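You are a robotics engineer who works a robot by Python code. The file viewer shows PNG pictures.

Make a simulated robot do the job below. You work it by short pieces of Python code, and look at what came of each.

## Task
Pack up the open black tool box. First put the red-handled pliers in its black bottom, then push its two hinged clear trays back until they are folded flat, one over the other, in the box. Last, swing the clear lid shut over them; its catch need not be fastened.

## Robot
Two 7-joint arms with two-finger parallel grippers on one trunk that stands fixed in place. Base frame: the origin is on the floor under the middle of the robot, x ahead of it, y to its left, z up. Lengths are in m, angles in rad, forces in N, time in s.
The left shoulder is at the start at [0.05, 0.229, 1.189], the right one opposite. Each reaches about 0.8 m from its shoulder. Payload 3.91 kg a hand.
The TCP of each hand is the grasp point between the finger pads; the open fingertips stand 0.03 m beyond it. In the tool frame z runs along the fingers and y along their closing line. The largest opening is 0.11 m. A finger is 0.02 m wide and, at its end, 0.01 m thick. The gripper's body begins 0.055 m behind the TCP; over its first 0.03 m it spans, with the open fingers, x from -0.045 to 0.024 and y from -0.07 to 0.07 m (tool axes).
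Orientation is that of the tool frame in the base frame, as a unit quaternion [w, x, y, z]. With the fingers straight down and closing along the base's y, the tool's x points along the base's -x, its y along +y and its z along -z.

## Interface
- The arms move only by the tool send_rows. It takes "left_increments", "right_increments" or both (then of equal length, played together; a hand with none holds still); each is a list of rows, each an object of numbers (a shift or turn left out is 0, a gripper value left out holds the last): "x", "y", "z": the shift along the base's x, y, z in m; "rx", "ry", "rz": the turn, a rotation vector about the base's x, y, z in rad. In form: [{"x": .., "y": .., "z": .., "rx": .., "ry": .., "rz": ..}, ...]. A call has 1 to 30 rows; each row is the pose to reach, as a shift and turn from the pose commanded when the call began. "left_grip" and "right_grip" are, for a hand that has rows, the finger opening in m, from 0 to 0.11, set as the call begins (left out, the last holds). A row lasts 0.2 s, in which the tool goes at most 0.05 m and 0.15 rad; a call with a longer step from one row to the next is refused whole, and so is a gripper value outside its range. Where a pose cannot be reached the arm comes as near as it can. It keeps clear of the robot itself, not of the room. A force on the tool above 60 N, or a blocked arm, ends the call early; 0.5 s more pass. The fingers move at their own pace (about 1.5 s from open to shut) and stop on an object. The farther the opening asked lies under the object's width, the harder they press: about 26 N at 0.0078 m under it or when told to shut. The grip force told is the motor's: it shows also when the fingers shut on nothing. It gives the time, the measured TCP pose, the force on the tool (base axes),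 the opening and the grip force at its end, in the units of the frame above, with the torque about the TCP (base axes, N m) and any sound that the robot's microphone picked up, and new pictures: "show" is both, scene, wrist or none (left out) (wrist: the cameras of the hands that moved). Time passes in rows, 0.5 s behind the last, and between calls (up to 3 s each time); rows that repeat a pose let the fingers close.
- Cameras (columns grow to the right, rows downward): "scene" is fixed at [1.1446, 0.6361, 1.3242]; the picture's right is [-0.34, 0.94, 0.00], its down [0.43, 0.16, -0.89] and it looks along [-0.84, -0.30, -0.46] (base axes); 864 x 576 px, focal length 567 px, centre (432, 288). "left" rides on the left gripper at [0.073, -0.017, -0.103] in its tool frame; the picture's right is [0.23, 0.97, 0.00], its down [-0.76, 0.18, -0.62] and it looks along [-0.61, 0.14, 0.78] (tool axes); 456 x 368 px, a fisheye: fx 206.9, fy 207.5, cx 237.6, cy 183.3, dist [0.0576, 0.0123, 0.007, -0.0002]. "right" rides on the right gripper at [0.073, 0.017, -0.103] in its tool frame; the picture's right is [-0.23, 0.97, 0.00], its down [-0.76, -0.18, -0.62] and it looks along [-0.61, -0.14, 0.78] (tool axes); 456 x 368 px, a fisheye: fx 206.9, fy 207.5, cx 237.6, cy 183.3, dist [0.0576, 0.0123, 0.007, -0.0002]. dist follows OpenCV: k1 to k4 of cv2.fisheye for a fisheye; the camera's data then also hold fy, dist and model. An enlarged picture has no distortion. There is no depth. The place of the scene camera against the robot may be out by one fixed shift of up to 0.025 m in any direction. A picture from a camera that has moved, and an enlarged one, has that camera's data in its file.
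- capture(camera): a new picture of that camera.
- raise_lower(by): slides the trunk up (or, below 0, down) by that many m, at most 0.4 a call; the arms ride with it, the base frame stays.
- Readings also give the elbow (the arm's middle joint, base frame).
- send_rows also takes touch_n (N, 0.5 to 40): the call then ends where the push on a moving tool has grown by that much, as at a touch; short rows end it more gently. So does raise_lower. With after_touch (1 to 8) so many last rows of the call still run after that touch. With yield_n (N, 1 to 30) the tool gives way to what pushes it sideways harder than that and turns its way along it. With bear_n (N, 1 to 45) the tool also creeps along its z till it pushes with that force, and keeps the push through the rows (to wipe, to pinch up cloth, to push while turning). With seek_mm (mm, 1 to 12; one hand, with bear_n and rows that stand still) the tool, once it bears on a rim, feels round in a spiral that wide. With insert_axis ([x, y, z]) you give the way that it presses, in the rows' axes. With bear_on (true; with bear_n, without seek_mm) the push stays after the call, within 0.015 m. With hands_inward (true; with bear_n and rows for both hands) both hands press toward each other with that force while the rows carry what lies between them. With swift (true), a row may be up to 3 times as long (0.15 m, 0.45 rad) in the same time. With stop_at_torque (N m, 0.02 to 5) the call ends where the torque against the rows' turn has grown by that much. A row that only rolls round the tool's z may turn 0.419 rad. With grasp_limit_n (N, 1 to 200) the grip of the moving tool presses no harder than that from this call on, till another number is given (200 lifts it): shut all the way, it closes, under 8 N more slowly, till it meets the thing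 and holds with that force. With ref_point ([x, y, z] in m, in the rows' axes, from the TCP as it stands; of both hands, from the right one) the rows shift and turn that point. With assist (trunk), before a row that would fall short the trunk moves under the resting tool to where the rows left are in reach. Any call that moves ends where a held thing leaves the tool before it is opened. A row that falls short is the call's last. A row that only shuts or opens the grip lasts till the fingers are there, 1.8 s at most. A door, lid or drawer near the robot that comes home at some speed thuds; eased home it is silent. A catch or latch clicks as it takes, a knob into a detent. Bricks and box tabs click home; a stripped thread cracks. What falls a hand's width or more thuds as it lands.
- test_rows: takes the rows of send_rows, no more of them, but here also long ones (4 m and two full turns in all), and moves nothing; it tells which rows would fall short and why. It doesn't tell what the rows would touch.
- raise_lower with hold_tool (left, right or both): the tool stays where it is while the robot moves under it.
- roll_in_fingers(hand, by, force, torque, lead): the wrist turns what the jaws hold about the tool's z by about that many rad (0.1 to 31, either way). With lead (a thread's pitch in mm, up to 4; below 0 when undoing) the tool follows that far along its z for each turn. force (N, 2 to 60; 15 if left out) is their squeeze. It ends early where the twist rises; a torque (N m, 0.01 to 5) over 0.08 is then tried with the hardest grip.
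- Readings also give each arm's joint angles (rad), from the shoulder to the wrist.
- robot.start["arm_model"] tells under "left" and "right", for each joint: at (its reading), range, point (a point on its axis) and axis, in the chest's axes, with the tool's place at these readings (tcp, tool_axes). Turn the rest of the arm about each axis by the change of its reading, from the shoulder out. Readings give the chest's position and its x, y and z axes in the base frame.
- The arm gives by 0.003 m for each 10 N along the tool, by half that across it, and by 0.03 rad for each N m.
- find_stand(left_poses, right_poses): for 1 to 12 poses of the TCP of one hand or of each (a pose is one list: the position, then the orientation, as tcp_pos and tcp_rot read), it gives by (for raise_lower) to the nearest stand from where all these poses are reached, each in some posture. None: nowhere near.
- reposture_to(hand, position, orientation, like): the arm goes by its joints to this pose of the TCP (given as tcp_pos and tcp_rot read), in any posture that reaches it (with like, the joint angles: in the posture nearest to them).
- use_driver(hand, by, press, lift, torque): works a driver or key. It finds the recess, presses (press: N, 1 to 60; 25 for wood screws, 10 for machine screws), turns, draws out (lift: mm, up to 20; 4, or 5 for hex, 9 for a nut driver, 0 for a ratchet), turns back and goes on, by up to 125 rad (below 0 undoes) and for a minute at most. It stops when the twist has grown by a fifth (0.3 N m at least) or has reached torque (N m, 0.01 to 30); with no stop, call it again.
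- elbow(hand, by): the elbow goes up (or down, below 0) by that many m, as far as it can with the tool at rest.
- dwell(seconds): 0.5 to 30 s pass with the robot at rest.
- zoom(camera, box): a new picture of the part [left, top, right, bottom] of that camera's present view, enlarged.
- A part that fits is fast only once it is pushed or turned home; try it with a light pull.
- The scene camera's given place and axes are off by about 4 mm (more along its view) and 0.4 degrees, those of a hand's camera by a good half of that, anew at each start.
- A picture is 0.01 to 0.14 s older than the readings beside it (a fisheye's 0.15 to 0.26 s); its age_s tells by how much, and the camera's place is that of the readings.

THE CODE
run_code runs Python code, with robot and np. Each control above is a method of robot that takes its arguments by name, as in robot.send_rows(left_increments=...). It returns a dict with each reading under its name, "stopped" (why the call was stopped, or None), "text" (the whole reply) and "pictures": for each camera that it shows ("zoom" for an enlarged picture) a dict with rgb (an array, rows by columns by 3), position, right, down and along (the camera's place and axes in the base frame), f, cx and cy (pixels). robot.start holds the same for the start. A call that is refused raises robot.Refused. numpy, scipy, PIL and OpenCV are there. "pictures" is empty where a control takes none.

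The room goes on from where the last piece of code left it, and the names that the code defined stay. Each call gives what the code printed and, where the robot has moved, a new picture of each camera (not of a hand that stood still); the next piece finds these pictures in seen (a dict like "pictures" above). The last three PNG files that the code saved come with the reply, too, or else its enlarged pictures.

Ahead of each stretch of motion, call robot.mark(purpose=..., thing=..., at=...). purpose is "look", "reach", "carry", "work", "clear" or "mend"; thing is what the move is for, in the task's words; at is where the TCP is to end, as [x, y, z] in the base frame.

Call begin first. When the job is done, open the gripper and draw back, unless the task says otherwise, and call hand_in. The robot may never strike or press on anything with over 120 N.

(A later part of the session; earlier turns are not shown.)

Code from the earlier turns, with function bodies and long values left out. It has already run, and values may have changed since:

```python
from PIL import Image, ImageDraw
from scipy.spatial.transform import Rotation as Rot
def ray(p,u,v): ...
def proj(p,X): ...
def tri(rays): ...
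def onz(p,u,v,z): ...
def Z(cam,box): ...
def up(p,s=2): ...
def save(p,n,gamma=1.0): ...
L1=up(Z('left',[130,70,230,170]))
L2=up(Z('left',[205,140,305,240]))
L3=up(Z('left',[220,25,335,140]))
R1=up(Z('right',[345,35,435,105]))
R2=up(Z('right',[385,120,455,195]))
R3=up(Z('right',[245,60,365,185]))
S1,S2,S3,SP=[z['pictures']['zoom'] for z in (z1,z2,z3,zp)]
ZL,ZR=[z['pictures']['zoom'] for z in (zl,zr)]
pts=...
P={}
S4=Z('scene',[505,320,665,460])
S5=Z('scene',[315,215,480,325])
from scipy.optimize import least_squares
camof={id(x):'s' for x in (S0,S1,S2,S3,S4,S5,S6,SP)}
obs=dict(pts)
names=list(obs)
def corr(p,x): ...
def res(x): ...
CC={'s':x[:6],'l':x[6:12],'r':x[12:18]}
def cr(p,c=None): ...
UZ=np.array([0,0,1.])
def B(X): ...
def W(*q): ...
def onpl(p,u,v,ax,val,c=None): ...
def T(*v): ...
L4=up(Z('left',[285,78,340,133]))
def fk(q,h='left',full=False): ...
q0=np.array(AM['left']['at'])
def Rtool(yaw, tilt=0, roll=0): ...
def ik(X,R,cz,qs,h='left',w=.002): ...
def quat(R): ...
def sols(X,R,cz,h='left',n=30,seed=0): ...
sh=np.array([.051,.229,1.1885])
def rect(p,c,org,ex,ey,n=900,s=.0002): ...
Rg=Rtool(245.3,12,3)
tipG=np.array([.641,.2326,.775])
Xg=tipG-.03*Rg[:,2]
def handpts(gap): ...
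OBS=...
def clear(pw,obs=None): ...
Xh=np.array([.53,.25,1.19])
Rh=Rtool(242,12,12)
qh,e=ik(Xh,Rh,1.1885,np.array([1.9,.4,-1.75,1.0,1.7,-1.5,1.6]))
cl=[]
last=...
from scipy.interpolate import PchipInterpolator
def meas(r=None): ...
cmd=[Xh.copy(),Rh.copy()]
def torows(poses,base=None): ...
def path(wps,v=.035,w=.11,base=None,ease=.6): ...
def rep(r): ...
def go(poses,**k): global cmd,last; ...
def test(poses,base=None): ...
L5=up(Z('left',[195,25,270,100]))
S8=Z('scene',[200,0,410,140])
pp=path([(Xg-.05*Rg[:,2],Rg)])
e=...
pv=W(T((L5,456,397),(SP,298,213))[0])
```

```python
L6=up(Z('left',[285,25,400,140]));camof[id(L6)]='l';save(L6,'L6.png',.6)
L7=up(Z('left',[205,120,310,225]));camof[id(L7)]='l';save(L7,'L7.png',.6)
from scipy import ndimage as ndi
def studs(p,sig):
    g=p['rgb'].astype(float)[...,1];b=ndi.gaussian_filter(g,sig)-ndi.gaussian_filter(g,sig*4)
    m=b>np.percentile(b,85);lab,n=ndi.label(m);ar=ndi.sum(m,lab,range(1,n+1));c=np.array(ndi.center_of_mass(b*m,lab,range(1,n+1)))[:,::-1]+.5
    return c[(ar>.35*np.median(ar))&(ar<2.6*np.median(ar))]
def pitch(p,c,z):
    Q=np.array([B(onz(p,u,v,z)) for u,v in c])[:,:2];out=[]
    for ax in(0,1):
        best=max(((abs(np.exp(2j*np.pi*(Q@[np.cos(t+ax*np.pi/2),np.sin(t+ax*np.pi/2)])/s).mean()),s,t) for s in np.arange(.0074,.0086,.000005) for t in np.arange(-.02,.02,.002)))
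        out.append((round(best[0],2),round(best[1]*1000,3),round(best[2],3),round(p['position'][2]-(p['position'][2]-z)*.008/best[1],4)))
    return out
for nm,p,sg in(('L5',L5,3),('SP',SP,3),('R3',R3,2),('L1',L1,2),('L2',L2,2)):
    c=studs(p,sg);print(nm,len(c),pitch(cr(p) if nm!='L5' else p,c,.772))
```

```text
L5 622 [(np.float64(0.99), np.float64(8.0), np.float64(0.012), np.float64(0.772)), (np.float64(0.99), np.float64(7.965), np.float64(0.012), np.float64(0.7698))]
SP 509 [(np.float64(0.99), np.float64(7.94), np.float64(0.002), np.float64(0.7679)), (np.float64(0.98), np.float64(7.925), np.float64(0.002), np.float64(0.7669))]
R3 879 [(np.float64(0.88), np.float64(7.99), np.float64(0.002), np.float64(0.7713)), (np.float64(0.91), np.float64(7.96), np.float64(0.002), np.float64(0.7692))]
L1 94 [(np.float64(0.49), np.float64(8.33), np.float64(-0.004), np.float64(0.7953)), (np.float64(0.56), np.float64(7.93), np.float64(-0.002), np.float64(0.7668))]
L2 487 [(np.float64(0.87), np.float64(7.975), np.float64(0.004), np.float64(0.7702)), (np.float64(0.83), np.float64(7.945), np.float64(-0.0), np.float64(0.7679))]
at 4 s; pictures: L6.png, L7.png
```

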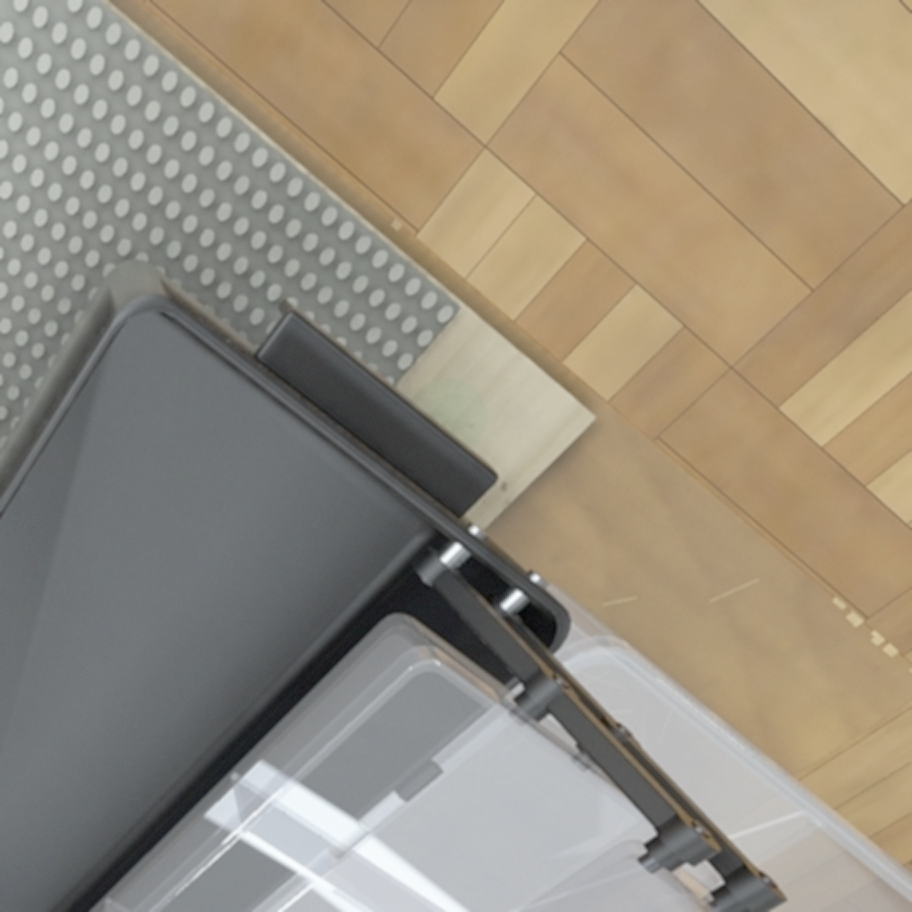

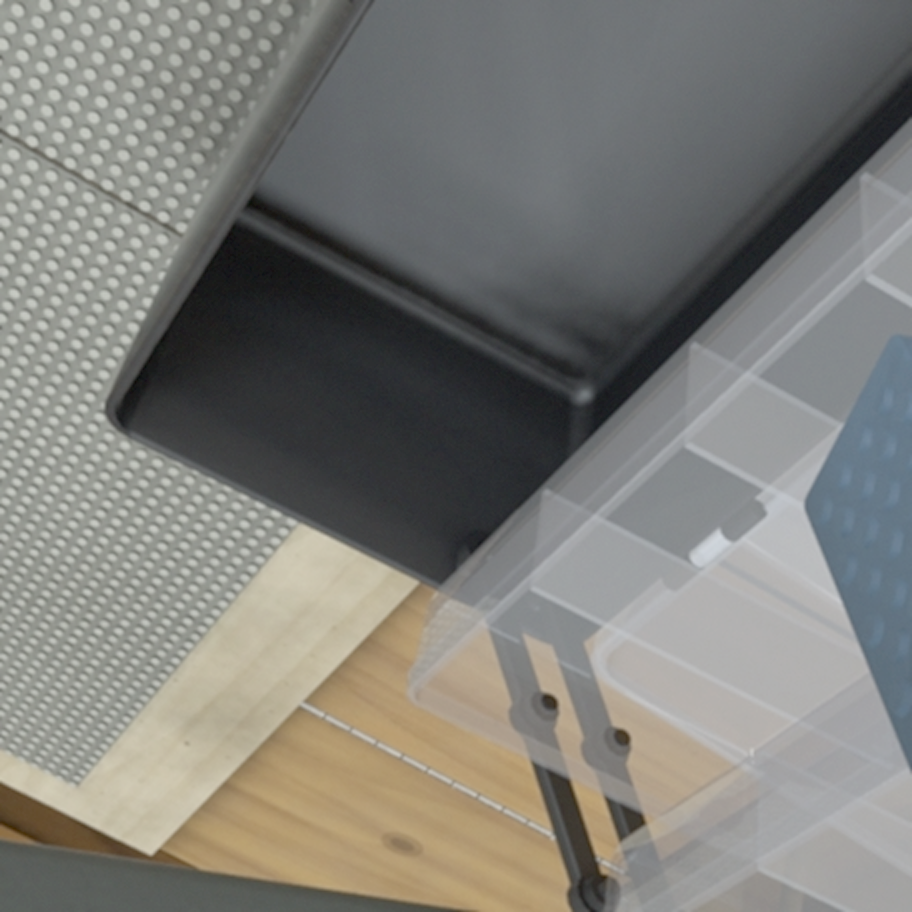

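```python
def corr(p,x):
    q=dict(p);C=np.stack([p['right'],p['down'],p['along']],1);C2=C@Rot.from_rotvec(x[3:]).as_matrix()
    q['position']=p['position']+C@x[:3];q['right'],q['down'],q['along']=C2.T
    return q
obs['pinF']=pts['pinF']+[(L6,477,529)];obs['pinR']=pts['pinR']+[(L6,537,576)];obs['matNL']=pts['matNL']+[(L6,461,308)]
obs['farmidF']=pts['farmidF']+[(L7,549,702)];obs['farmidR']=[(R2,765,383),(L7,622,737)]
obs['div2']=[(L1,724,814),(R2,277,281),(S3,298,394),(L7,868,277)];obs['div3']=pts['div3']+[(L7,688,445)];obs['div4']=[(L2,285,492),(S4,51,116),(L7,532,591)]
obs['knot']=[(L2,754,748),(R2,550,646),(L7,186,743)];obs['knot2']=[(L1,630,88),(R1,63,467),(L6,503,486)]
obs['matFL']=[(R2,551,746),(L7,78,787)];obs['plyFL']=[(R2,708,699),(L7,152,856)]
for nm,a,b in (('pivot',(456,397),(298,213)),('tip2',(497,151),(208,115)),('crotch',(459,340),(272,188)),('notch',(495,366),(313,180)),('h1e',(317,752),(402,505)),('h2e',(546,803),(641,343))): obs[nm]=[(L5,*a),(SP,*b)]
obs['tip1']=[(R3,368,716),(SP,173,134),(L5,452,141)]
obs['h1']=[(L1,347,843),(SP,307,279),(L5,413,475)];obs['h2']=[(L1,366,805),(SP,380,241),(L5,496,492)]
obs['hingeF']=[(L2,470,300),(R2,541,279),(S4,238,263),(L7,709,549)]
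for k in('boxNF','boxFF','utrayN','lidN'):obs.pop(k,None)
def bundle():
    global names,CC
    names=list(obs)
    x0=np.concatenate([np.zeros(18)]+[tri([ray(*a) for a in obs[n]])[0] for n in names])
    x=least_squares(res,x0,loss='soft_l1',x_scale=.001).x
    CC={'s':x[:6],'l':x[6:12],'r':x[12:18]};print(CC)
    for i,n in enumerate(names):
        P[n]=x[18+3*i:21+3*i];print(n,P[n],B(P[n]),np.round(tri([ray(cr(p),u,v) for p,u,v in obs[n]])[1],4))
bundle()
X,R=meas();camof[id(S8)]='s'
print('tips in S8',proj(cr(S8),X+np.array([[-.01,-.055,.03],[-.01,.055,.03],[.01,.055,.03]])@R.T))
print('tips in L7',proj(cr(L7),X+np.array([[-.01,.055,.03],[.01,.055,.03]])@R.T))
```

```text
{'s': array([-0.0018, -0.0059,  0.0214, -0.0031, -0.0015, -0.0009]), 'l': array([ 0.0023,  0.0001, -0.0004,  0.0018,  0.004 ,  0.0056]), 'r': array([ 0.0004, -0.0003, -0.0002, -0.0006,  0.0069, -0.003 ])}
pinF [0.3819 0.3146 0.8784] [ 0.4925 -0.0475  0.8784] [0.0006 0.0001 0.0006]
pinR [0.362  0.3345 0.8764] [ 0.4925 -0.0195  0.8764] [0.0008 0.0004 0.0009]
matNL [0.3717 0.2759 0.7704] [ 0.4579 -0.0677  0.7704] [0.0005 0.0007 0.0006]
topR [0.3253 0.3873 0.9822] [0.5038 0.0438 0.9822] [0.0002 0.0002]
topF [0.3447 0.3671 0.9839] [0.5033 0.0158 0.9839] [0.0002 0.0002]
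farmidF [0.6023 0.5802 0.9396] [ 0.8362 -0.0156  0.9396] [0.0001 0.0003 0.0002]
div1 [0.4522 0.3667 0.9579] [ 0.579  -0.0605  0.9579] [0.0009 0.0008 0.0006]
div2 [0.4974 0.4117 0.9583] [ 0.6428 -0.0606  0.9583] [0.0009 0.0001 0.0007 0.0004]
div3 [0.5423 0.4577 0.9587] [ 0.7071 -0.0598  0.9587] [0.0003 0.0003 0.0001]
div4 [0.591  0.5069 0.9589] [ 0.7764 -0.0595  0.9589] [0.001  0.0005 0.0009]
matNR [0.6396 0.0099 0.7744] [ 0.4593 -0.4452  0.7744] [0. 0.]
tip1 [0.6264 0.1942 0.7837] [ 0.5803 -0.3056  0.7837] [0.0016 0.0006 0.0017]
h1 [0.6574 0.2514 0.7836] [ 0.6426 -0.2871  0.7836] [0.0005 0.0004 0.0003]
h2 [0.6385 0.2591 0.7812] [ 0.6348 -0.2683  0.7812] [0.0013 0.0002 0.0012]
udiv1 [0.3    0.4984 1.0074] [0.5646 0.1403 1.0074] [0.0001 0.0001]
latch1 [0.3148 0.6214 0.918 ] [0.662  0.2168 0.918 ] [0.0005 0.0005]
latch2 [0.3373 0.6448 0.9168] [0.6945 0.2174 0.9168] [0.0006 0.0006]
farmidR [0.583  0.601  0.9369] [0.8373 0.0127 0.9369] [0.0002 0.0002]
knot [0.8508 0.7977 0.7867] [ 1.1656 -0.0375  0.7867] [0.0006 0.0002 0.0004]
knot2 [0.3481 0.3398 0.7695] [ 0.4865 -0.0059  0.7695] [0.0004 0.0002 0.0006]
matFL [0.9249 0.8298 0.7918] [ 1.2407 -0.0673  0.7918] [0.0005 0.0005]
plyFL [0.9027 0.8904 0.7938] [ 1.2679 -0.0087  0.7938] [0.0002 0.0002]
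pivot [0.6413 0.239  0.7856] [ 0.6225 -0.2844  0.7856] [0.0001 0.0001]
tip2 [0.6186 0.1991 0.7852] [ 0.5782 -0.2967  0.7852] [0.0001 0.0001]
crotch [0.6368 0.2289 0.7863] [ 0.6121 -0.2884  0.7863] [0.0003 0.0003]
notch [0.6303 0.2358 0.7855] [ 0.6124 -0.2789  0.7855] [0.0003 0.0003]
h1e [0.7068 0.3068 0.7815] [ 0.7167 -0.2828  0.7815] [0.0001 0.0001]
h2e [0.6476 0.3327 0.7819] [ 0.6932 -0.2227  0.7819] [0.0002 0.0002]
hingeF [0.554  0.5582 0.8957] [0.7864 0.003  0.8957] [0.0007 0.0009 0.0008 0.0005]
tips in S8 [[269.3819 573.1653]
 [613.3049 594.5265]
 [577.6726 596.6901]]
tips in L7 [[797.707  486.8489]
 [888.2082 312.378 ]]
at 4 s; pictures: none, as the robot has not moved
```

```python
tipG=np.array([.641,.238,.778]);Xg=tipG-.03*Rg[:,2]
pose1=meas()
r=go(path([(Xg-.04*Rg[:,2],Rg)]),left_grip=.048)
L8=up(Z('left',[150,60,320,230]));camof[id(L8)]='l';save(L8,'L8.png',.8)
S9=Z('scene',[195,340,375,500]);camof[id(S9)]='s';save(S9,'S9.png',.8)
```

```text
time: 7.4
left_tcp_pos: [0.6314, 0.226, 0.8465]
left_tcp_rot: [0.102, -0.534, 0.839, 0.033]
left_contact_force: [0.4, -0.5, 0.2]
left_wrist_torque: [0.01, 0.02, 0.01]
left_finger_gap: 0.0484
left_gripper_force: 0.0
left_joint angles: [1.41, 0.311, -1.885, 0.791, 1.491, -1.169, 1.696]
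left_elbow: [0.3449, 0.3071, 1.1327]
left joints allow a turn about the tool's z of: [4.712, -1.222]
chest position: [0.0005, -0.0001, 1.1903]
B [ 0.6063 -0.2867  0.8465] stopped None
err [-0.0002 -0.0003  0.0001] [-0.0025 -0.0014 -0.0009]
at 7 s; pictures: scene, left, L8.png, S9.png
```

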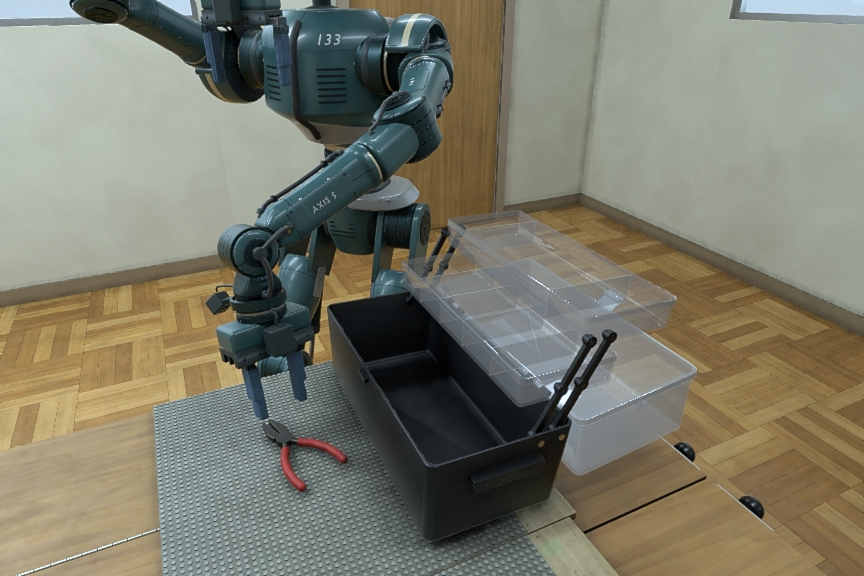

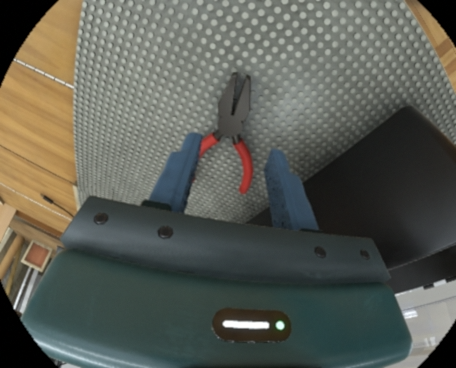

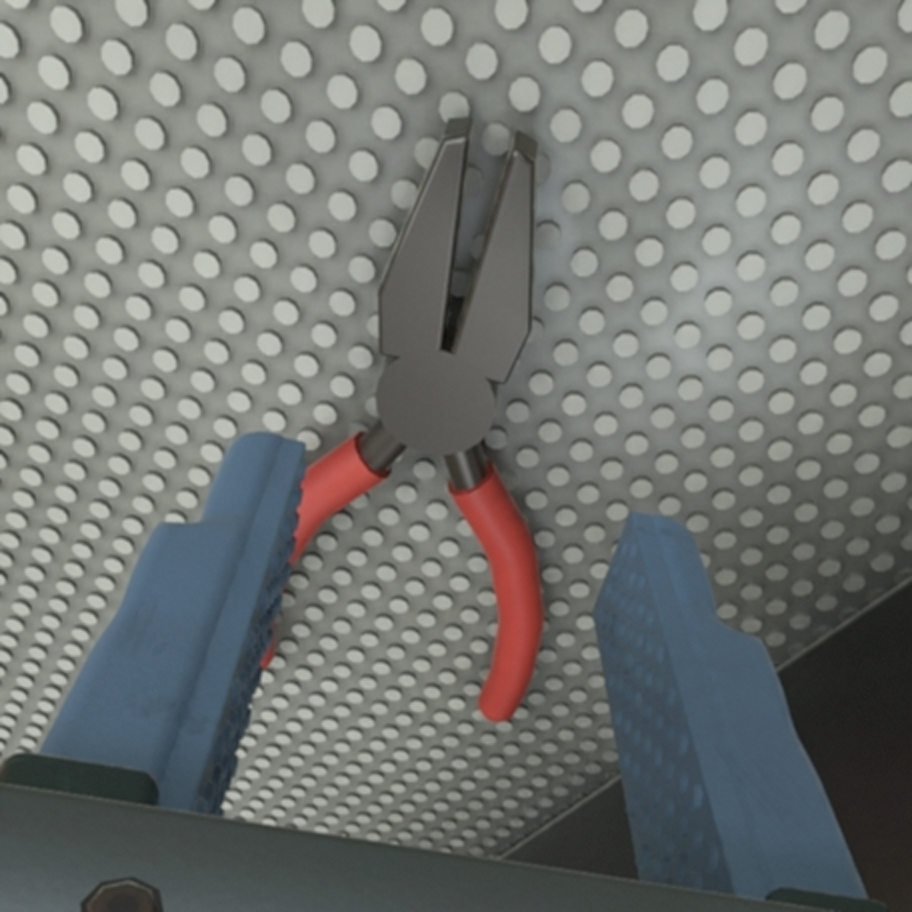

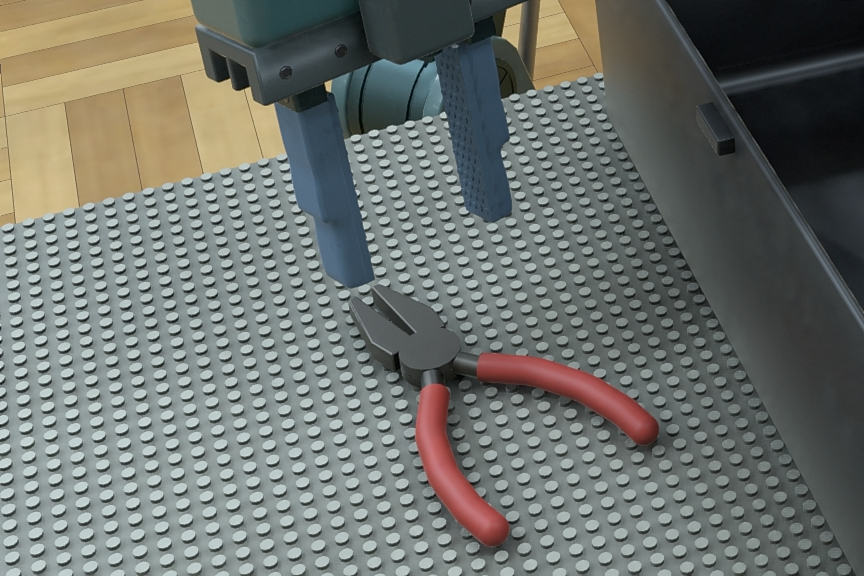

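```python
for nm,a in {'pivot':(436,404),'tip1':(455,139),'tip2':(522,156),'crotch':(447,351),'notch':(492,379),'h2e':(497,706),'h1':(372,453),'h2':(471,477)}.items(): obs[nm]=obs[nm]+[(L8,*a)]
obs['fR+']=[(L8,628,513),(S9,467,208)];obs['fR-']=[(L8,594,612),(S9,490,223)]
bundle()
X,R=meas()
for n in('fR+','fR-','pivot','tip1','tip2','h1e','h2e'):print(n,'tool',(P[n]-X)@R)
q=cr(L8);q['rgb']=L8['rgb'][:440];c=studs(q,4);print(len(c),pitch(q,c,.774))
o,d=ray(cr(SP),250,247);o2,d2=ray(cr(SP),249,219);A=o2+d2*(P['pivot'][2]-o2[2])/d2[2];print('thick',A,tri([(A,UZ),(o,d)]))
```

```text
{'s': array([-0.    ,  0.0001,  0.012 , -0.0057, -0.0034, -0.0021]), 'l': array([0.0038, 0.0004, 0.0006, 0.0131, 0.0046, 0.0024]), 'r': array([-0.0008, -0.0008, -0.001 ,  0.0024,  0.0002, -0.0103])}
pinF [0.3792 0.3131 0.8705] [ 0.4895 -0.0467  0.8705] [0.0008 0.0002 0.0008]
pinR [0.359  0.3331 0.8684] [ 0.4894 -0.0184  0.8684] [0.0009 0.0001 0.001 ]
matNL [0.3682 0.2731 0.7603] [ 0.4535 -0.0673  0.7603] [0.0008 0.0012 0.0009]
topR [0.3227 0.387  0.9755] [0.5018 0.0455 0.9755] [0.0004 0.0004]
topF [0.3424 0.3666 0.9773] [0.5014 0.0172 0.9773] [0.0004 0.0004]
farmidF [0.6026 0.5833 0.9286] [ 0.8386 -0.0137  0.9286] [0.0001 0.0002 0.0001]
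div1 [0.4516 0.3666 0.9491] [ 0.5786 -0.0601  0.9491] [0.0006 0.0002 0.0005]
div2 [0.4968 0.4125 0.9494] [ 0.643  -0.0596  0.9494] [0.0006 0.     0.0009 0.0004]
div3 [0.5418 0.4589 0.9498] [ 0.7076 -0.0587  0.9498] [0.0002 0.0003 0.0002]
div4 [0.5912 0.5091 0.9493] [ 0.778  -0.0581  0.9493] [0.0012 0.0006 0.0011]
matNR [0.6433 0.0035 0.7616] [ 0.4574 -0.4524  0.7616] [0.0001 0.0001]
tip1 [0.6288 0.1906 0.7705] [ 0.5794 -0.3098  0.7705] [0.0014 0.0005 0.0011 0.0005]
h1 [0.6598 0.2482 0.769 ] [ 0.6421 -0.2911  0.769 ] [0.0003 0.0009 0.0009 0.0013]
h2 [0.6407 0.2566 0.7676] [ 0.6345 -0.2716  0.7676] [0.0017 0.0001 0.0012 0.0007]
udiv1 [0.2974 0.5002 0.9991] [0.564  0.1434 0.9991] [0.0001 0.0001]
latch1 [0.3112 0.6252 0.9078] [0.6621 0.222  0.9078] [0.0003 0.0003]
latch2 [0.3339 0.649  0.9066] [0.6951 0.2228 0.9066] [0.0009 0.0009]
farmidR [0.583  0.6042 0.9259] [0.8395 0.015  0.9259] [0. 0.]
knot [0.8566 0.8064 0.7671] [ 1.1759 -0.0355  0.7671] [0.0013 0.0004 0.001 ]
knot2 [0.3443 0.3379 0.7589] [ 0.4824 -0.0046  0.7589] [0.0005 0.0006 0.0008]
matFL [0.9361 0.8443 0.7684] [ 1.2589 -0.065   0.7684] [0.0004 0.0004]
plyFL [0.9125 0.9053 0.7706] [ 1.2854 -0.0051  0.7706] [0.0001 0.0001]
pivot [0.6433 0.2358 0.7718] [ 0.6216 -0.2881  0.7718] [0.0002 0.0002 0.0002]
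tip2 [0.6197 0.1947 0.7709] [ 0.5759 -0.3005  0.7709] [0.0008 0.0002 0.0008]
crotch [0.6385 0.2253 0.7722] [ 0.6108 -0.2922  0.7722] [0.0006 0.0004 0.0005]
notch [0.6318 0.2325 0.7714] [ 0.6111 -0.2824  0.7714] [0.0006 0.0003 0.0005]
h1e [0.7099 0.3051 0.7679] [ 0.7177 -0.2862  0.7679] [0. 0.]
h2e [0.6498 0.3316 0.7686] [ 0.694  -0.225   0.7686] [0.0006 0.0001 0.0005]
hingeF [0.5536 0.561  0.8843] [0.7881 0.0052 0.8843] [0.0009 0.0006 0.0005 0.0005]
fR+ [0.6065 0.2348 0.8121] [ 0.5949 -0.2628  0.8121] [0.0001 0.0001]
fR- [0.6145 0.2513 0.8162] [ 0.6122 -0.2568  0.8162] [0.0008 0.0008]
fR+ tool [0.0094 0.0281 0.0317]
fR- tool [-0.0093  0.0277  0.0315]
pivot tool [ 0.0018 -0.0025  0.0762]
tip1 tool [ 0.0482 -0.0087  0.0681]
tip2 tool [0.0482 0.0012 0.0671]
h1e tool [-0.0862 -0.0328  0.1005]
h2e tool [-0.0853  0.0327  0.0959]
175 [(np.float64(0.98), np.float64(7.6), np.float64(0.004), np.float64(0.7657)), (np.float64(0.99), np.float64(7.63), np.float64(-0.0), np.float64(0.7664))]
thick [0.6489 0.2261 0.7718] (array([0.6491, 0.2257, 0.7633]), [0.00041860804189296604, 0.00041860804189286553])
at 7 s; pictures: none, as the robot has not moved
```

```python
pose2=meas();pose0=meas(robot.start)
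viewof={id(p):'l0' for p in(L1,L2,L3,L4,ZL)};viewof.update({id(p):'l1' for p in(L5,L6,L7)});viewof[id(L8)]='l2'
known=[(L8,628,513,pose2,[.01,.0242,.03]),(L8,594,612,pose2,[-.01,.0242,.03]),(L8,305,444,pose2,[.01,-.0242,.03]),
 (L7,805,505,pose1,[-.01,.055,.03]),(L7,895,335,pose1,[.01,.055,.03]),(L1,340,560,pose0,[.01,-.055,.03]),(L1,343,748,pose0,[-.01,-.055,.03]),(L2,850,342,pose0,[-.01,.055,.03]),
 (S9,467,208,pose2,[.01,.0242,.03]),(S9,490,223,pose2,[-.01,.0242,.03]),(S9,375,280,pose2,[-.01,-.0242,.03]),
 (S8,272,547,pose1,[-.01,-.055,.03]),(S8,617,572,pose1,[-.01,.055,.03]),(S8,583,574,pose1,[.01,.055,.03])]
for k in('fR+','fR-'):obs.pop(k,None)
for p,u,v,ps,t in known: print(camof[id(p)],(proj(p,ps[0]+ps[1]@np.array(t))[0]-[u,v]).round(1),round(p['f']))
def corr2(p,c,v=None):
    q=corr(p,c[:6]+(0 if v is None else v));q['f']=p['f']*(1+c[6]);return q
def bundle2(show=True):
    global CC,VV,names
    names=list(obs);vs=sorted(set(viewof.values()));n0=22+6*len(vs)
    def unpack(x): return {'s':x[:7],'l':x[7:14],'r':x[14:21]},{v:x[22+6*i:28+6*i] for i,v in enumerate(vs)}
    def rs(x):
        C,V=unpack(x);r=[];ch={}
        def g(p):
            if id(p) not in ch: ch[id(p)]=corr2(p,C[camof[id(p)]],V.get(viewof.get(id(p))))
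            return ch[id(p)]
        for i,n in enumerate(names):
            X=x[n0+3*i:n0+3+3*i]
            for p,u,v in obs[n]:
                o,d=ray(g(p),u,v);r+=list(np.cross(X-o,d)/0.0005)
        for p,u,v,ps,t in known:
            X=ps[0]+ps[1]@(np.array(t)+[0,0,x[21]]);c=camof[id(p)];o,d=ray(corr2(p,C[c]),u,v);r+=list(np.cross(X-o,d)/(.0005 if c=='l' else .0015))
        r+=list(C['s']/[.015,.015,.015,.005,.005,.005,.005])
        for c in'lr':r+=list(C[c]/[.0015,.0015,.003,.003,.003,.003,.005])
        for v in V.values():r+=list(v/[.0007,.0007,.0007,.003,.003,.003])
        r.append(x[21]/.002);return np.array(r)
    x0=np.concatenate([np.zeros(n0)]+[tri([ray(*a) for a in obs[n]])[0] for n in names])
    s=least_squares(rs,x0,loss='soft_l1',x_scale=.001,max_nfev=25);x=s.x;CC,VV=unpack(x);print(CC,VV,x[21],s.cost)
    for i,n in enumerate(names):
        P[n]=x[n0+3*i:n0+3+3*i]
        if show:print(n,P[n],B(P[n]),np.round(tri([ray(cr(p),u,v) for p,u,v in obs[n]])[1],4))
def cr(p,c=None): return corr2(p,CC[c or camof[id(p)]],VV.get(viewof.get(id(p))))
bundle2()
q=cr(L8);q['rgb']=L8['rgb'][:440];print(pitch(q,studs(q,4),.768))
for nm,p,sg in(('L5',L5,3),('SP',SP,3),('R3',R3,2)): print(nm,pitch(cr(p),studs(p,sg),.768))
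```

```text
l [  8.5 -12.3] 952
l [ 3.  -8.2] 952
l [22.2 -9.6] 952
l [ 25.8 -17.1] 1707
l [ 29.9 -21.8] 1707
l [ 52.9 -29.9] 1567
l [ 48.6 -18.7] 1567
l [ 17.4 -29.4] 1807
s [-10.    7.8] 2040
s [-5.9  6.9] 2040
s [-3.   3.2] 2040
s [ 9.4 33. ] 2332
s [-3.4 28.7] 2332
s [-4.  28.8] 2332
{'s': array([-0.0039, -0.0028,  0.0146, -0.0091, -0.001 ,  0.0043,  0.0003]), 'l': array([ 0.0025, -0.0005,  0.0021,  0.0048,  0.0017,  0.0024, -0.0023]), 'r': array([ 0.0008, -0.0007,  0.0003, -0.0001, -0.0032, -0.0054, -0.0007])} {'l0': array([-0.0002,  0.0001, -0.0005,  0.0003,  0.0013, -0.0004]), 'l1': array([ 0.0001, -0.0004,  0.0001,  0.0079, -0.0033,  0.0047]), 'l2': array([-0.0002,  0.0002,  0.0001, -0.0002,  0.0003, -0.0014])} -0.001741510166338035 45.02818773697422
pinF [0.3825 0.3123 0.8726] [ 0.4913 -0.0496  0.8726] [0.0004 0.0003 0.0002]
pinR [0.3626 0.3323 0.8704] [ 0.4914 -0.0214  0.8704] [0.0004 0.0003 0.0003]
matNL [0.3718 0.2727 0.7637] [ 0.4557 -0.0701  0.7637] [0.0004 0.0007 0.0004]
topR [0.3258 0.3857 0.9772] [0.5031 0.0424 0.9772] [0. 0.]
topF [0.3453 0.3654 0.979 ] [0.5025 0.0142 0.979 ] [0. 0.]
farmidF [0.6076 0.5824 0.9288] [ 0.8414 -0.0179  0.9288] [0.0003 0.0002 0.0002]
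div1 [0.4544 0.3655 0.9505] [ 0.5797 -0.0629  0.9505] [0.0003 0.0003 0.0001]
div2 [0.4999 0.4109 0.9509] [ 0.6441 -0.0629  0.9509] [0.0005 0.0001 0.0005 0.0001]
div3 [0.5455 0.4573 0.9508] [ 0.7091 -0.0624  0.9508] [0.0001 0.0002 0.    ]
div4 [0.5947 0.5069 0.9512] [ 0.779  -0.0621  0.9512] [0.0006 0.0003 0.0004]
matNR [0.643  0.0029 0.7656] [ 0.4568 -0.4526  0.7656] [0. 0.]
tip1 [0.6302 0.1896 0.7748] [ 0.5797 -0.3116  0.7748] [0.0016 0.0006 0.0008 0.0008]
h1 [0.6612 0.2468 0.7734] [ 0.6421 -0.2931  0.7734] [0.0011 0.0007 0.0004 0.0012]
h2 [0.6424 0.255  0.7716] [ 0.6346 -0.2739  0.7716] [0.0007 0.0002 0.0007 0.0002]
udiv1 [0.3003 0.499  0.9985] [0.5652 0.1405 0.9985] [0.0003 0.0003]
latch1 [0.3148 0.6234 0.9073] [0.6634 0.2182 0.9073] [0.0007 0.0007]
latch2 [0.3376 0.6472 0.9063] [0.6964 0.2189 0.9063] [0.0004 0.0004]
farmidR [0.5879 0.6029 0.9263] [0.842  0.0106 0.9263] [0.0001 0.0001]
knot [0.8666 0.8083 0.765 ] [ 1.1843 -0.0412  0.765 ] [0.0001 0.0002 0.0002]
knot2 [0.3484 0.3372 0.762 ] [ 0.4847 -0.0079  0.762 ] [0.0002 0.0002 0.0001]
matFL [0.9449 0.8436 0.7677] [ 1.2646 -0.0717  0.7677] [0.0002 0.0002]
plyFL [0.9221 0.9056 0.7695] [ 1.2924 -0.0116  0.7695] [0. 0.]
pivot [0.6445 0.2343 0.7756] [ 0.6214 -0.2901  0.7756] [0.0001 0.0001 0.0001]
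tip2 [0.6212 0.1939 0.775 ] [ 0.5763 -0.3021  0.775 ] [0.0002 0.0004 0.0004]
crotch [0.6398 0.2239 0.7761] [ 0.6107 -0.2941  0.7761] [0.0003 0.0003 0.0002]
notch [0.6332 0.231  0.7753] [ 0.6111 -0.2844  0.7753] [0.0004 0.0002 0.0002]
h1e [0.7111 0.3024 0.7714] [ 0.7166 -0.2889  0.7714] [0.0001 0.0001]
h2e [0.6516 0.3292 0.7721] [ 0.6935 -0.2279  0.7721] [0.0004 0.0002 0.0004]
hingeF [0.5576 0.5586 0.8862] [0.7892 0.0007 0.8862] [0.0003 0.0005 0.0002 0.0001]
[(np.float64(0.98), np.float64(7.905), np.float64(0.002), np.float64(0.7661)), (np.float64(0.99), np.float64(7.9), np.float64(-0.0), np.float64(0.7659))]
L5 [(np.float64(1.0), np.float64(7.955), np.float64(0.004), np.float64(0.7651)), (np.float64(0.99), np.float64(7.96), np.float64(0.004), np.float64(0.7655))]
SP [(np.float64(0.99), np.float64(7.92), np.float64(-0.004), np.float64(0.7624)), (np.float64(0.98), np.float64(7.97), np.float64(0.002), np.float64(0.7659))]
R3 [(np.float64(0.88), np.float64(7.995), np.float64(0.006), np.float64(0.7677)), (np.float64(0.91), np.float64(7.995), np.float64(0.004), np.float64(0.7677))]
at 7 s; pictures: none, as the robot has not moved
```

```python
for k in OBS: OBS[k]=tuple(np.array(v)+[0,.0005,-.0055] for v in OBS[k])
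tipG=np.array([.6452,.2352,.7693]);Xg=tipG-.03*Rg[:,2]
print(np.linalg.norm(Xg-.19*Rg[:,2]-sh))
pp=path([(Xg,Rg)],v=.01,ease=0);test(pp)
robot.mark(purpose='reach',thing='red-handled pliers',at=Xg.tolist())
r=go(pp,left_grip=.040,touch_n=4)
L9=up(Z('left',[170,80,310,220]));camof[id(L9)]='l';save(L9,'L9.png',.8)
S10=Z('scene',[225,385,360,490]);camof[id(S10)]='s';save(S10,'S10.png',.8)
```

```text
0.6012496296788726
every row is in reach
time: 9.7
left_tcp_pos: [0.6396, 0.2296, 0.7981]
left_tcp_rot: [0.102, -0.534, 0.838, 0.035]
left_contact_force: [0.3, -0.3, 0.0]
left_wrist_torque: [-0.01, -0.03, -0.01]
left_finger_gap: 0.0404
left_gripper_force: 0.0
left_joint angles: [1.285, 0.182, -1.845, 0.49, 1.499, -1.103, 1.545]
left_elbow: [0.3448, 0.2618, 1.0991]
left joints allow a turn about the tool's z of: [4.538, -1.396]
chest position: [0.0006, -0.0001, 1.1902]
B [ 0.6146 -0.2899  0.7981] stopped None
err [-0.0016 -0.0006 -0.0005] [0.0009 0.0005 0.0006]
at 10 s; pictures: scene, left, L9.png, S10.png
```

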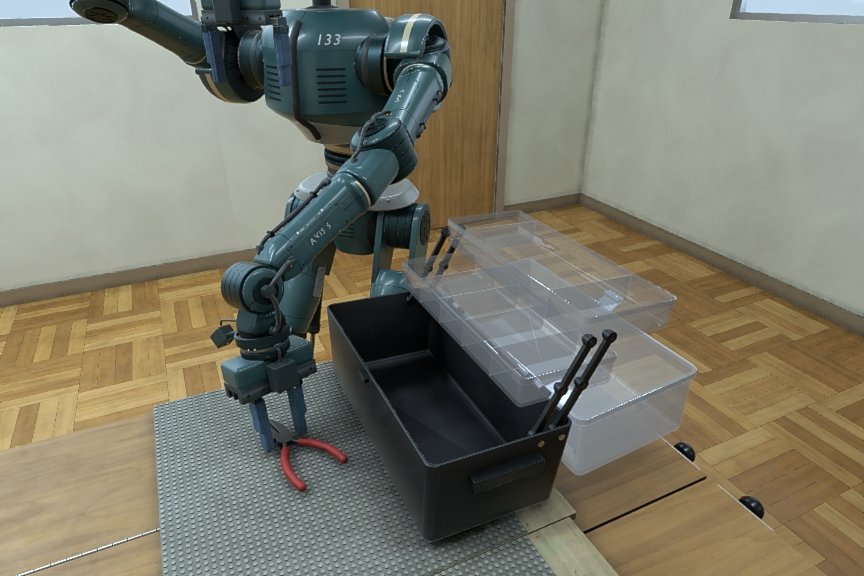

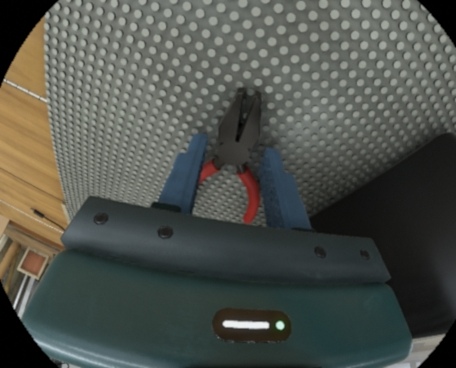

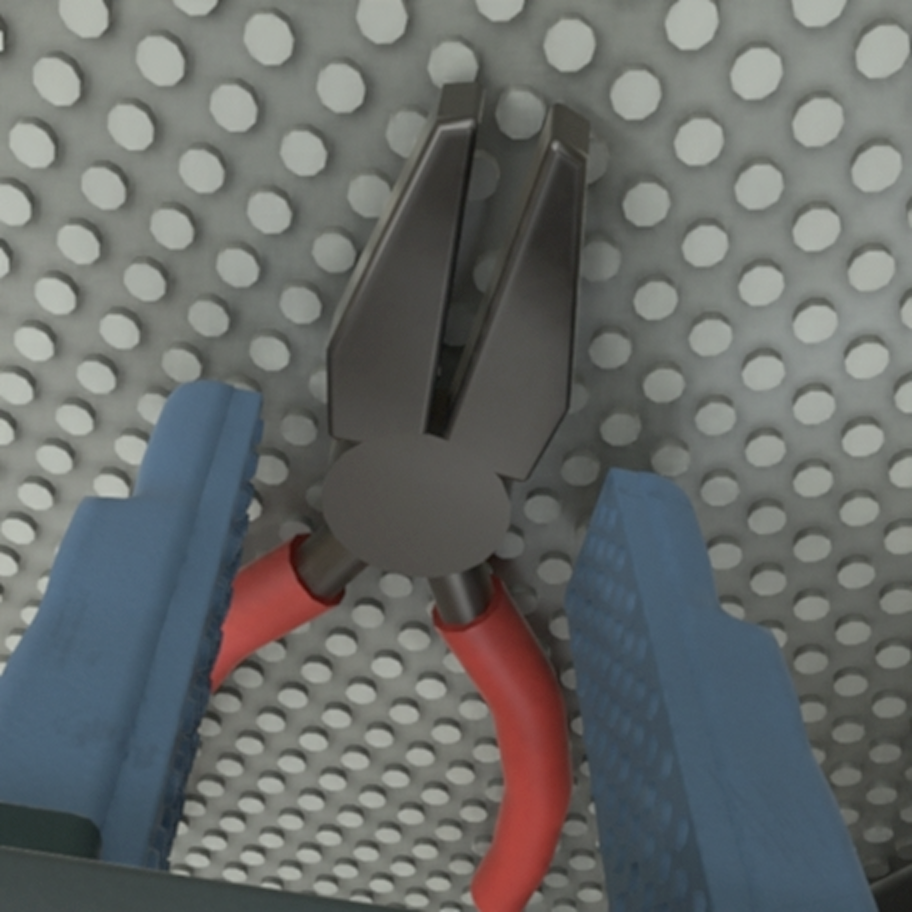

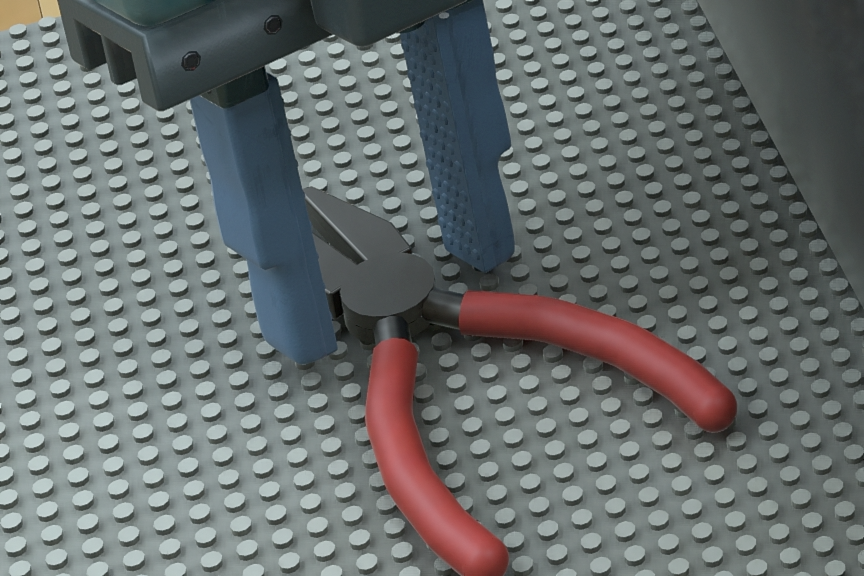

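```python
pose3=meas();viewof[id(L9)]='l3'
for nm,a in {'pivot':(416,507),'tip1':(455,124),'tip2':(568,152),'crotch':(437,435),'notch':(500,474),'h1':(318,567),'h2':(469,607)}.items(): obs[nm]=obs[nm]+[(L9,*a)]
known+=[(S10,447,247,pose3,[.01,.0202,.03]),(S10,484,273,pose3,[-.01,.0202,.03]),(S10,337,351,pose3,[-.01,-.0202,.03]),(L9,610,468,pose3,[.01,.0202,.03]),(L9,565,600,pose3,[-.01,.0202,.03]),(L9,263,393,pose3,[.01,-.0202,.03])]
bundle2(False)
X,R=meas()
for n in('pivot','tip1','h1e','h2e','div1','hingeF'):print(n,P[n],B(P[n]),'tool',(P[n]-X)@R)
for a,b in(((610,468),(447,247)),((565,600),(484,273))):
    F=W(T((L9,*a),(S10,*b))[0]);print(F,(F-X)@R)
```

```text
{'s': array([-0.0039, -0.0018,  0.0141, -0.0081, -0.0011,  0.0046,  0.0005]), 'l': array([ 0.0025, -0.0006,  0.0021,  0.0052,  0.0015,  0.0023, -0.0029]), 'r': array([ 0.0007, -0.0008, -0.    ,  0.0004, -0.0042, -0.0059, -0.001 ])} {'l0': array([-0.0001,  0.0001, -0.0005,  0.0009,  0.0012, -0.0005]), 'l1': array([ 0.0001, -0.0005,  0.0001,  0.0085, -0.0027,  0.0054]), 'l2': array([ 0.    , -0.0003,  0.0001,  0.0014,  0.001 , -0.0009]), 'l3': array([-0.0003,  0.0012, -0.0004, -0.003 , -0.0004, -0.0007])} -0.001756160310470668 55.7611535799523
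pivot [0.6441 0.2337 0.7748] [ 0.6207 -0.2902  0.7748] tool [-0.0006 -0.0011  0.0241]
tip1 [0.6299 0.1892 0.7744] [ 0.5792 -0.3117  0.7744] tool [ 0.0449 -0.0073  0.0151]
h1e [0.7107 0.3019 0.7705] [ 0.7161 -0.2891  0.7705] tool [-0.0876 -0.032   0.0486]
h2e [0.6512 0.3288 0.7712] [ 0.6929 -0.228   0.7712] tool [-0.0873  0.0332  0.0445]
div1 [0.454  0.3652 0.9501] [ 0.5793 -0.0628  0.9501] tool [-0.0765  0.2178 -0.1505]
hingeF [0.5573 0.5585 0.8854] [0.789  0.0009 0.8854] tool [-0.2769  0.2103 -0.0411]
[0.6212 0.236  0.7684] [0.008  0.0208 0.0276]
[0.6294 0.253  0.7725] [-0.0113  0.0205  0.0276]
at 10 s; pictures: none, as the robot has not moved
```

```python
Xg2=Xg+np.array([.0007,0,-.0025])
robot.mark(purpose='reach',thing='red-handled pliers',at=Xg2.tolist())
r=go([(Xg2,Rg)]*4,left_grip=0.0)
L10=up(Z('left',[170,80,310,220]));camof[id(L10)]='l';save(L10,'L10.png',.8)
```

```text
time: 10.6
left_tcp_pos: [0.6411, 0.2304, 0.7978]
left_tcp_rot: [0.101, -0.534, 0.839, 0.036]
left_contact_force: [-2.0, -0.2, 2.9]
left_mean force: [-2.46, 0.57, 3.05]
left_wrist_torque: [0.06, 0.14, 0.01]
left_finger_gap: 0.0232
left_gripper_force: 26.1
left_joint angles: [1.276, 0.155, -1.836, 0.435, 1.506, -1.107, 1.513]
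left_elbow: [0.3447, 0.2601, 1.0944]
left joints allow a turn about the tool's z of: [4.538, -1.396]
chest position: [0.0001, -0.0002, 1.1903]
B [ 0.6162 -0.2904  0.7978] stopped None
err [-0.0008  0.0002  0.0017] [ 0.0015  0.0035 -0.0002]
at 11 s; pictures: scene, left, L10.png
```

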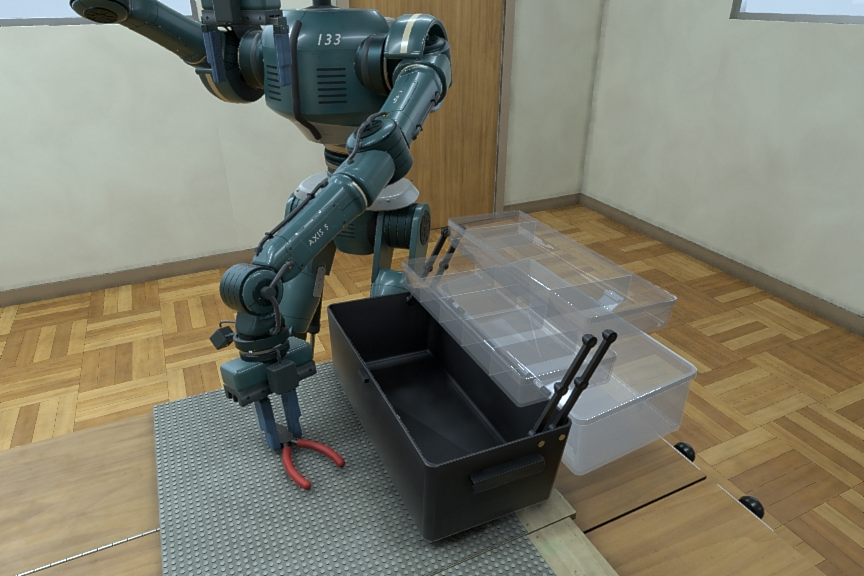

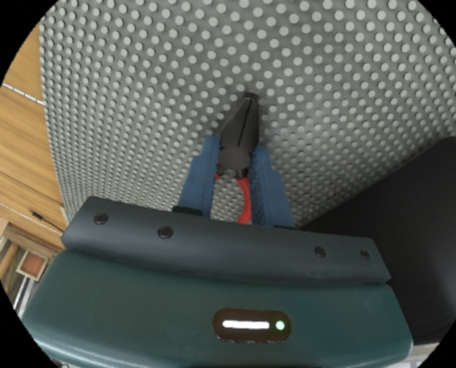

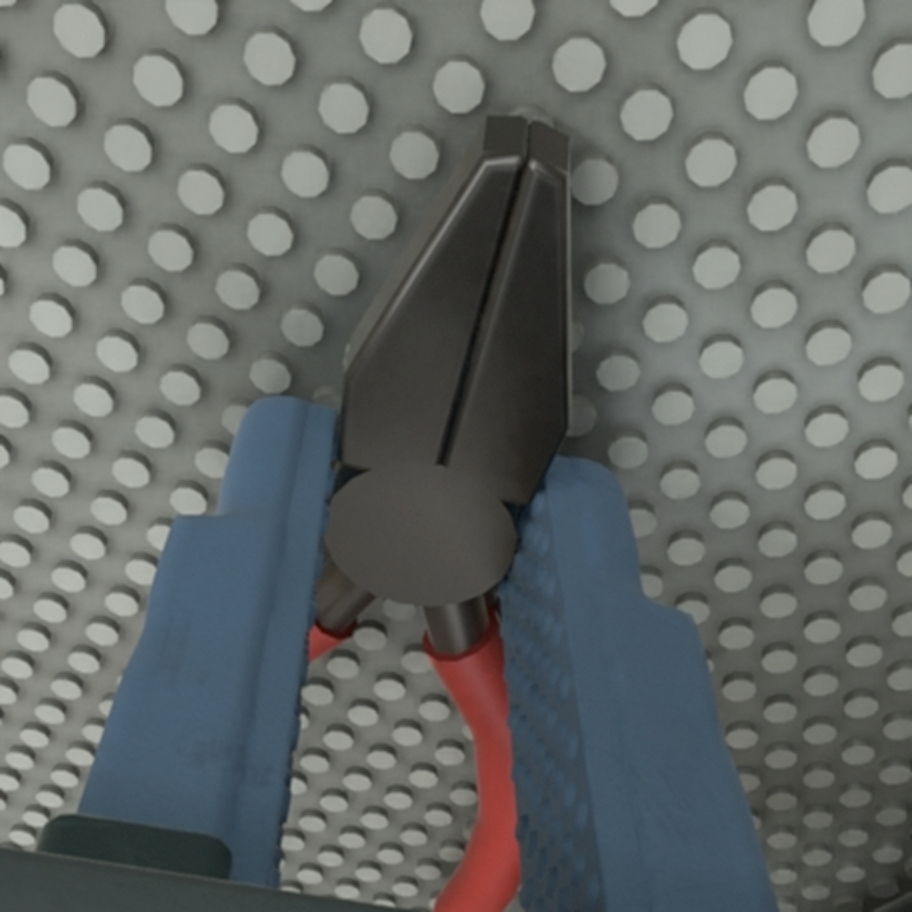

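```python
print('floor back near',T((L6,432,540),(S1,298,250)))
print('floor back far',onpl(L7,582,393,0,.852),onpl(L7,582,393,2,.767))
print('floor front near',onpl(L1,300,437,0,.504),onpl(L1,300,437,2,.774))
print('floor front far',onpl(L2,148,438,0,.852),onpl(L2,148,438,2,.774))
print('back wall line',onpl(L7,912,62,2,.769),onpl(L7,700,290,2,.769),onpl(L6,45,912,2,.769),onpl(S1,420,390,2,.769))
print('front wall line',onpl(L1,690,912,2,.774),onpl(L2,0,285,2,.774))
print('front rim outer',onpl(L7,357,0,2,.892),'inner',onpl(L7,372,0,2,.892),onpl(L6,0,515,2,.892),onpl(L1,495,912,2,.892))
print('lower near front',T((L1,405,442),(R1,248,712),(S5,457,242)))
print('lower bottom div',T((L7,692,343),(L2,150,260)),T((L7,545,490),(L2,278,415),(S4,38,230)))
S11=Z('scene',[195,310,375,500]);camof[id(S11)]='s'
X,R=meas();im=Image.fromarray((255*(S11['rgb']/255.)**.7).astype(np.uint8));d=ImageDraw.Draw(im)
for u,v in proj(cr(S11),X+handpts(.023)@R.T): d.ellipse([u-2,v-2,u+2,v+2],fill='yellow')
im.save('S11.png')
```

```text
floor back near (array([ 0.5091, -0.0176,  0.7698]), array([0.0011, 0.0011]))
floor back far [ 0.852  -0.0206  0.7678] [ 0.8526 -0.0203  0.767 ]
floor front near [ 0.504  -0.154   0.8222] [ 0.5067 -0.1792  0.774 ]
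floor front far [ 0.852  -0.1759  0.7768] [ 0.8538 -0.1773  0.774 ]
back wall line [ 0.6761 -0.0191  0.769 ] [ 0.785  -0.0162  0.769 ] [ 0.7426 -0.0253  0.769 ] [ 0.7535 -0.0137  0.769 ]
front wall line [ 0.7502 -0.1887  0.774 ] [ 0.7587 -0.1822  0.774 ]
front rim outer [ 0.6868 -0.1855  0.892 ] inner [ 0.6846 -0.1824  0.892 ] [ 0.5607 -0.1828  0.892 ] [ 0.6573 -0.1845  0.892 ]
lower near front (array([ 0.513 , -0.0646,  0.9502]), array([0.0009, 0.0007, 0.0006]))
lower bottom div (array([ 0.7075, -0.0653,  0.9131]), array([0.0002, 0.0002])) (array([ 0.7785, -0.0645,  0.9117]), array([0.0002, 0.0006, 0.0004]))
at 11 s; pictures: S11.png
```

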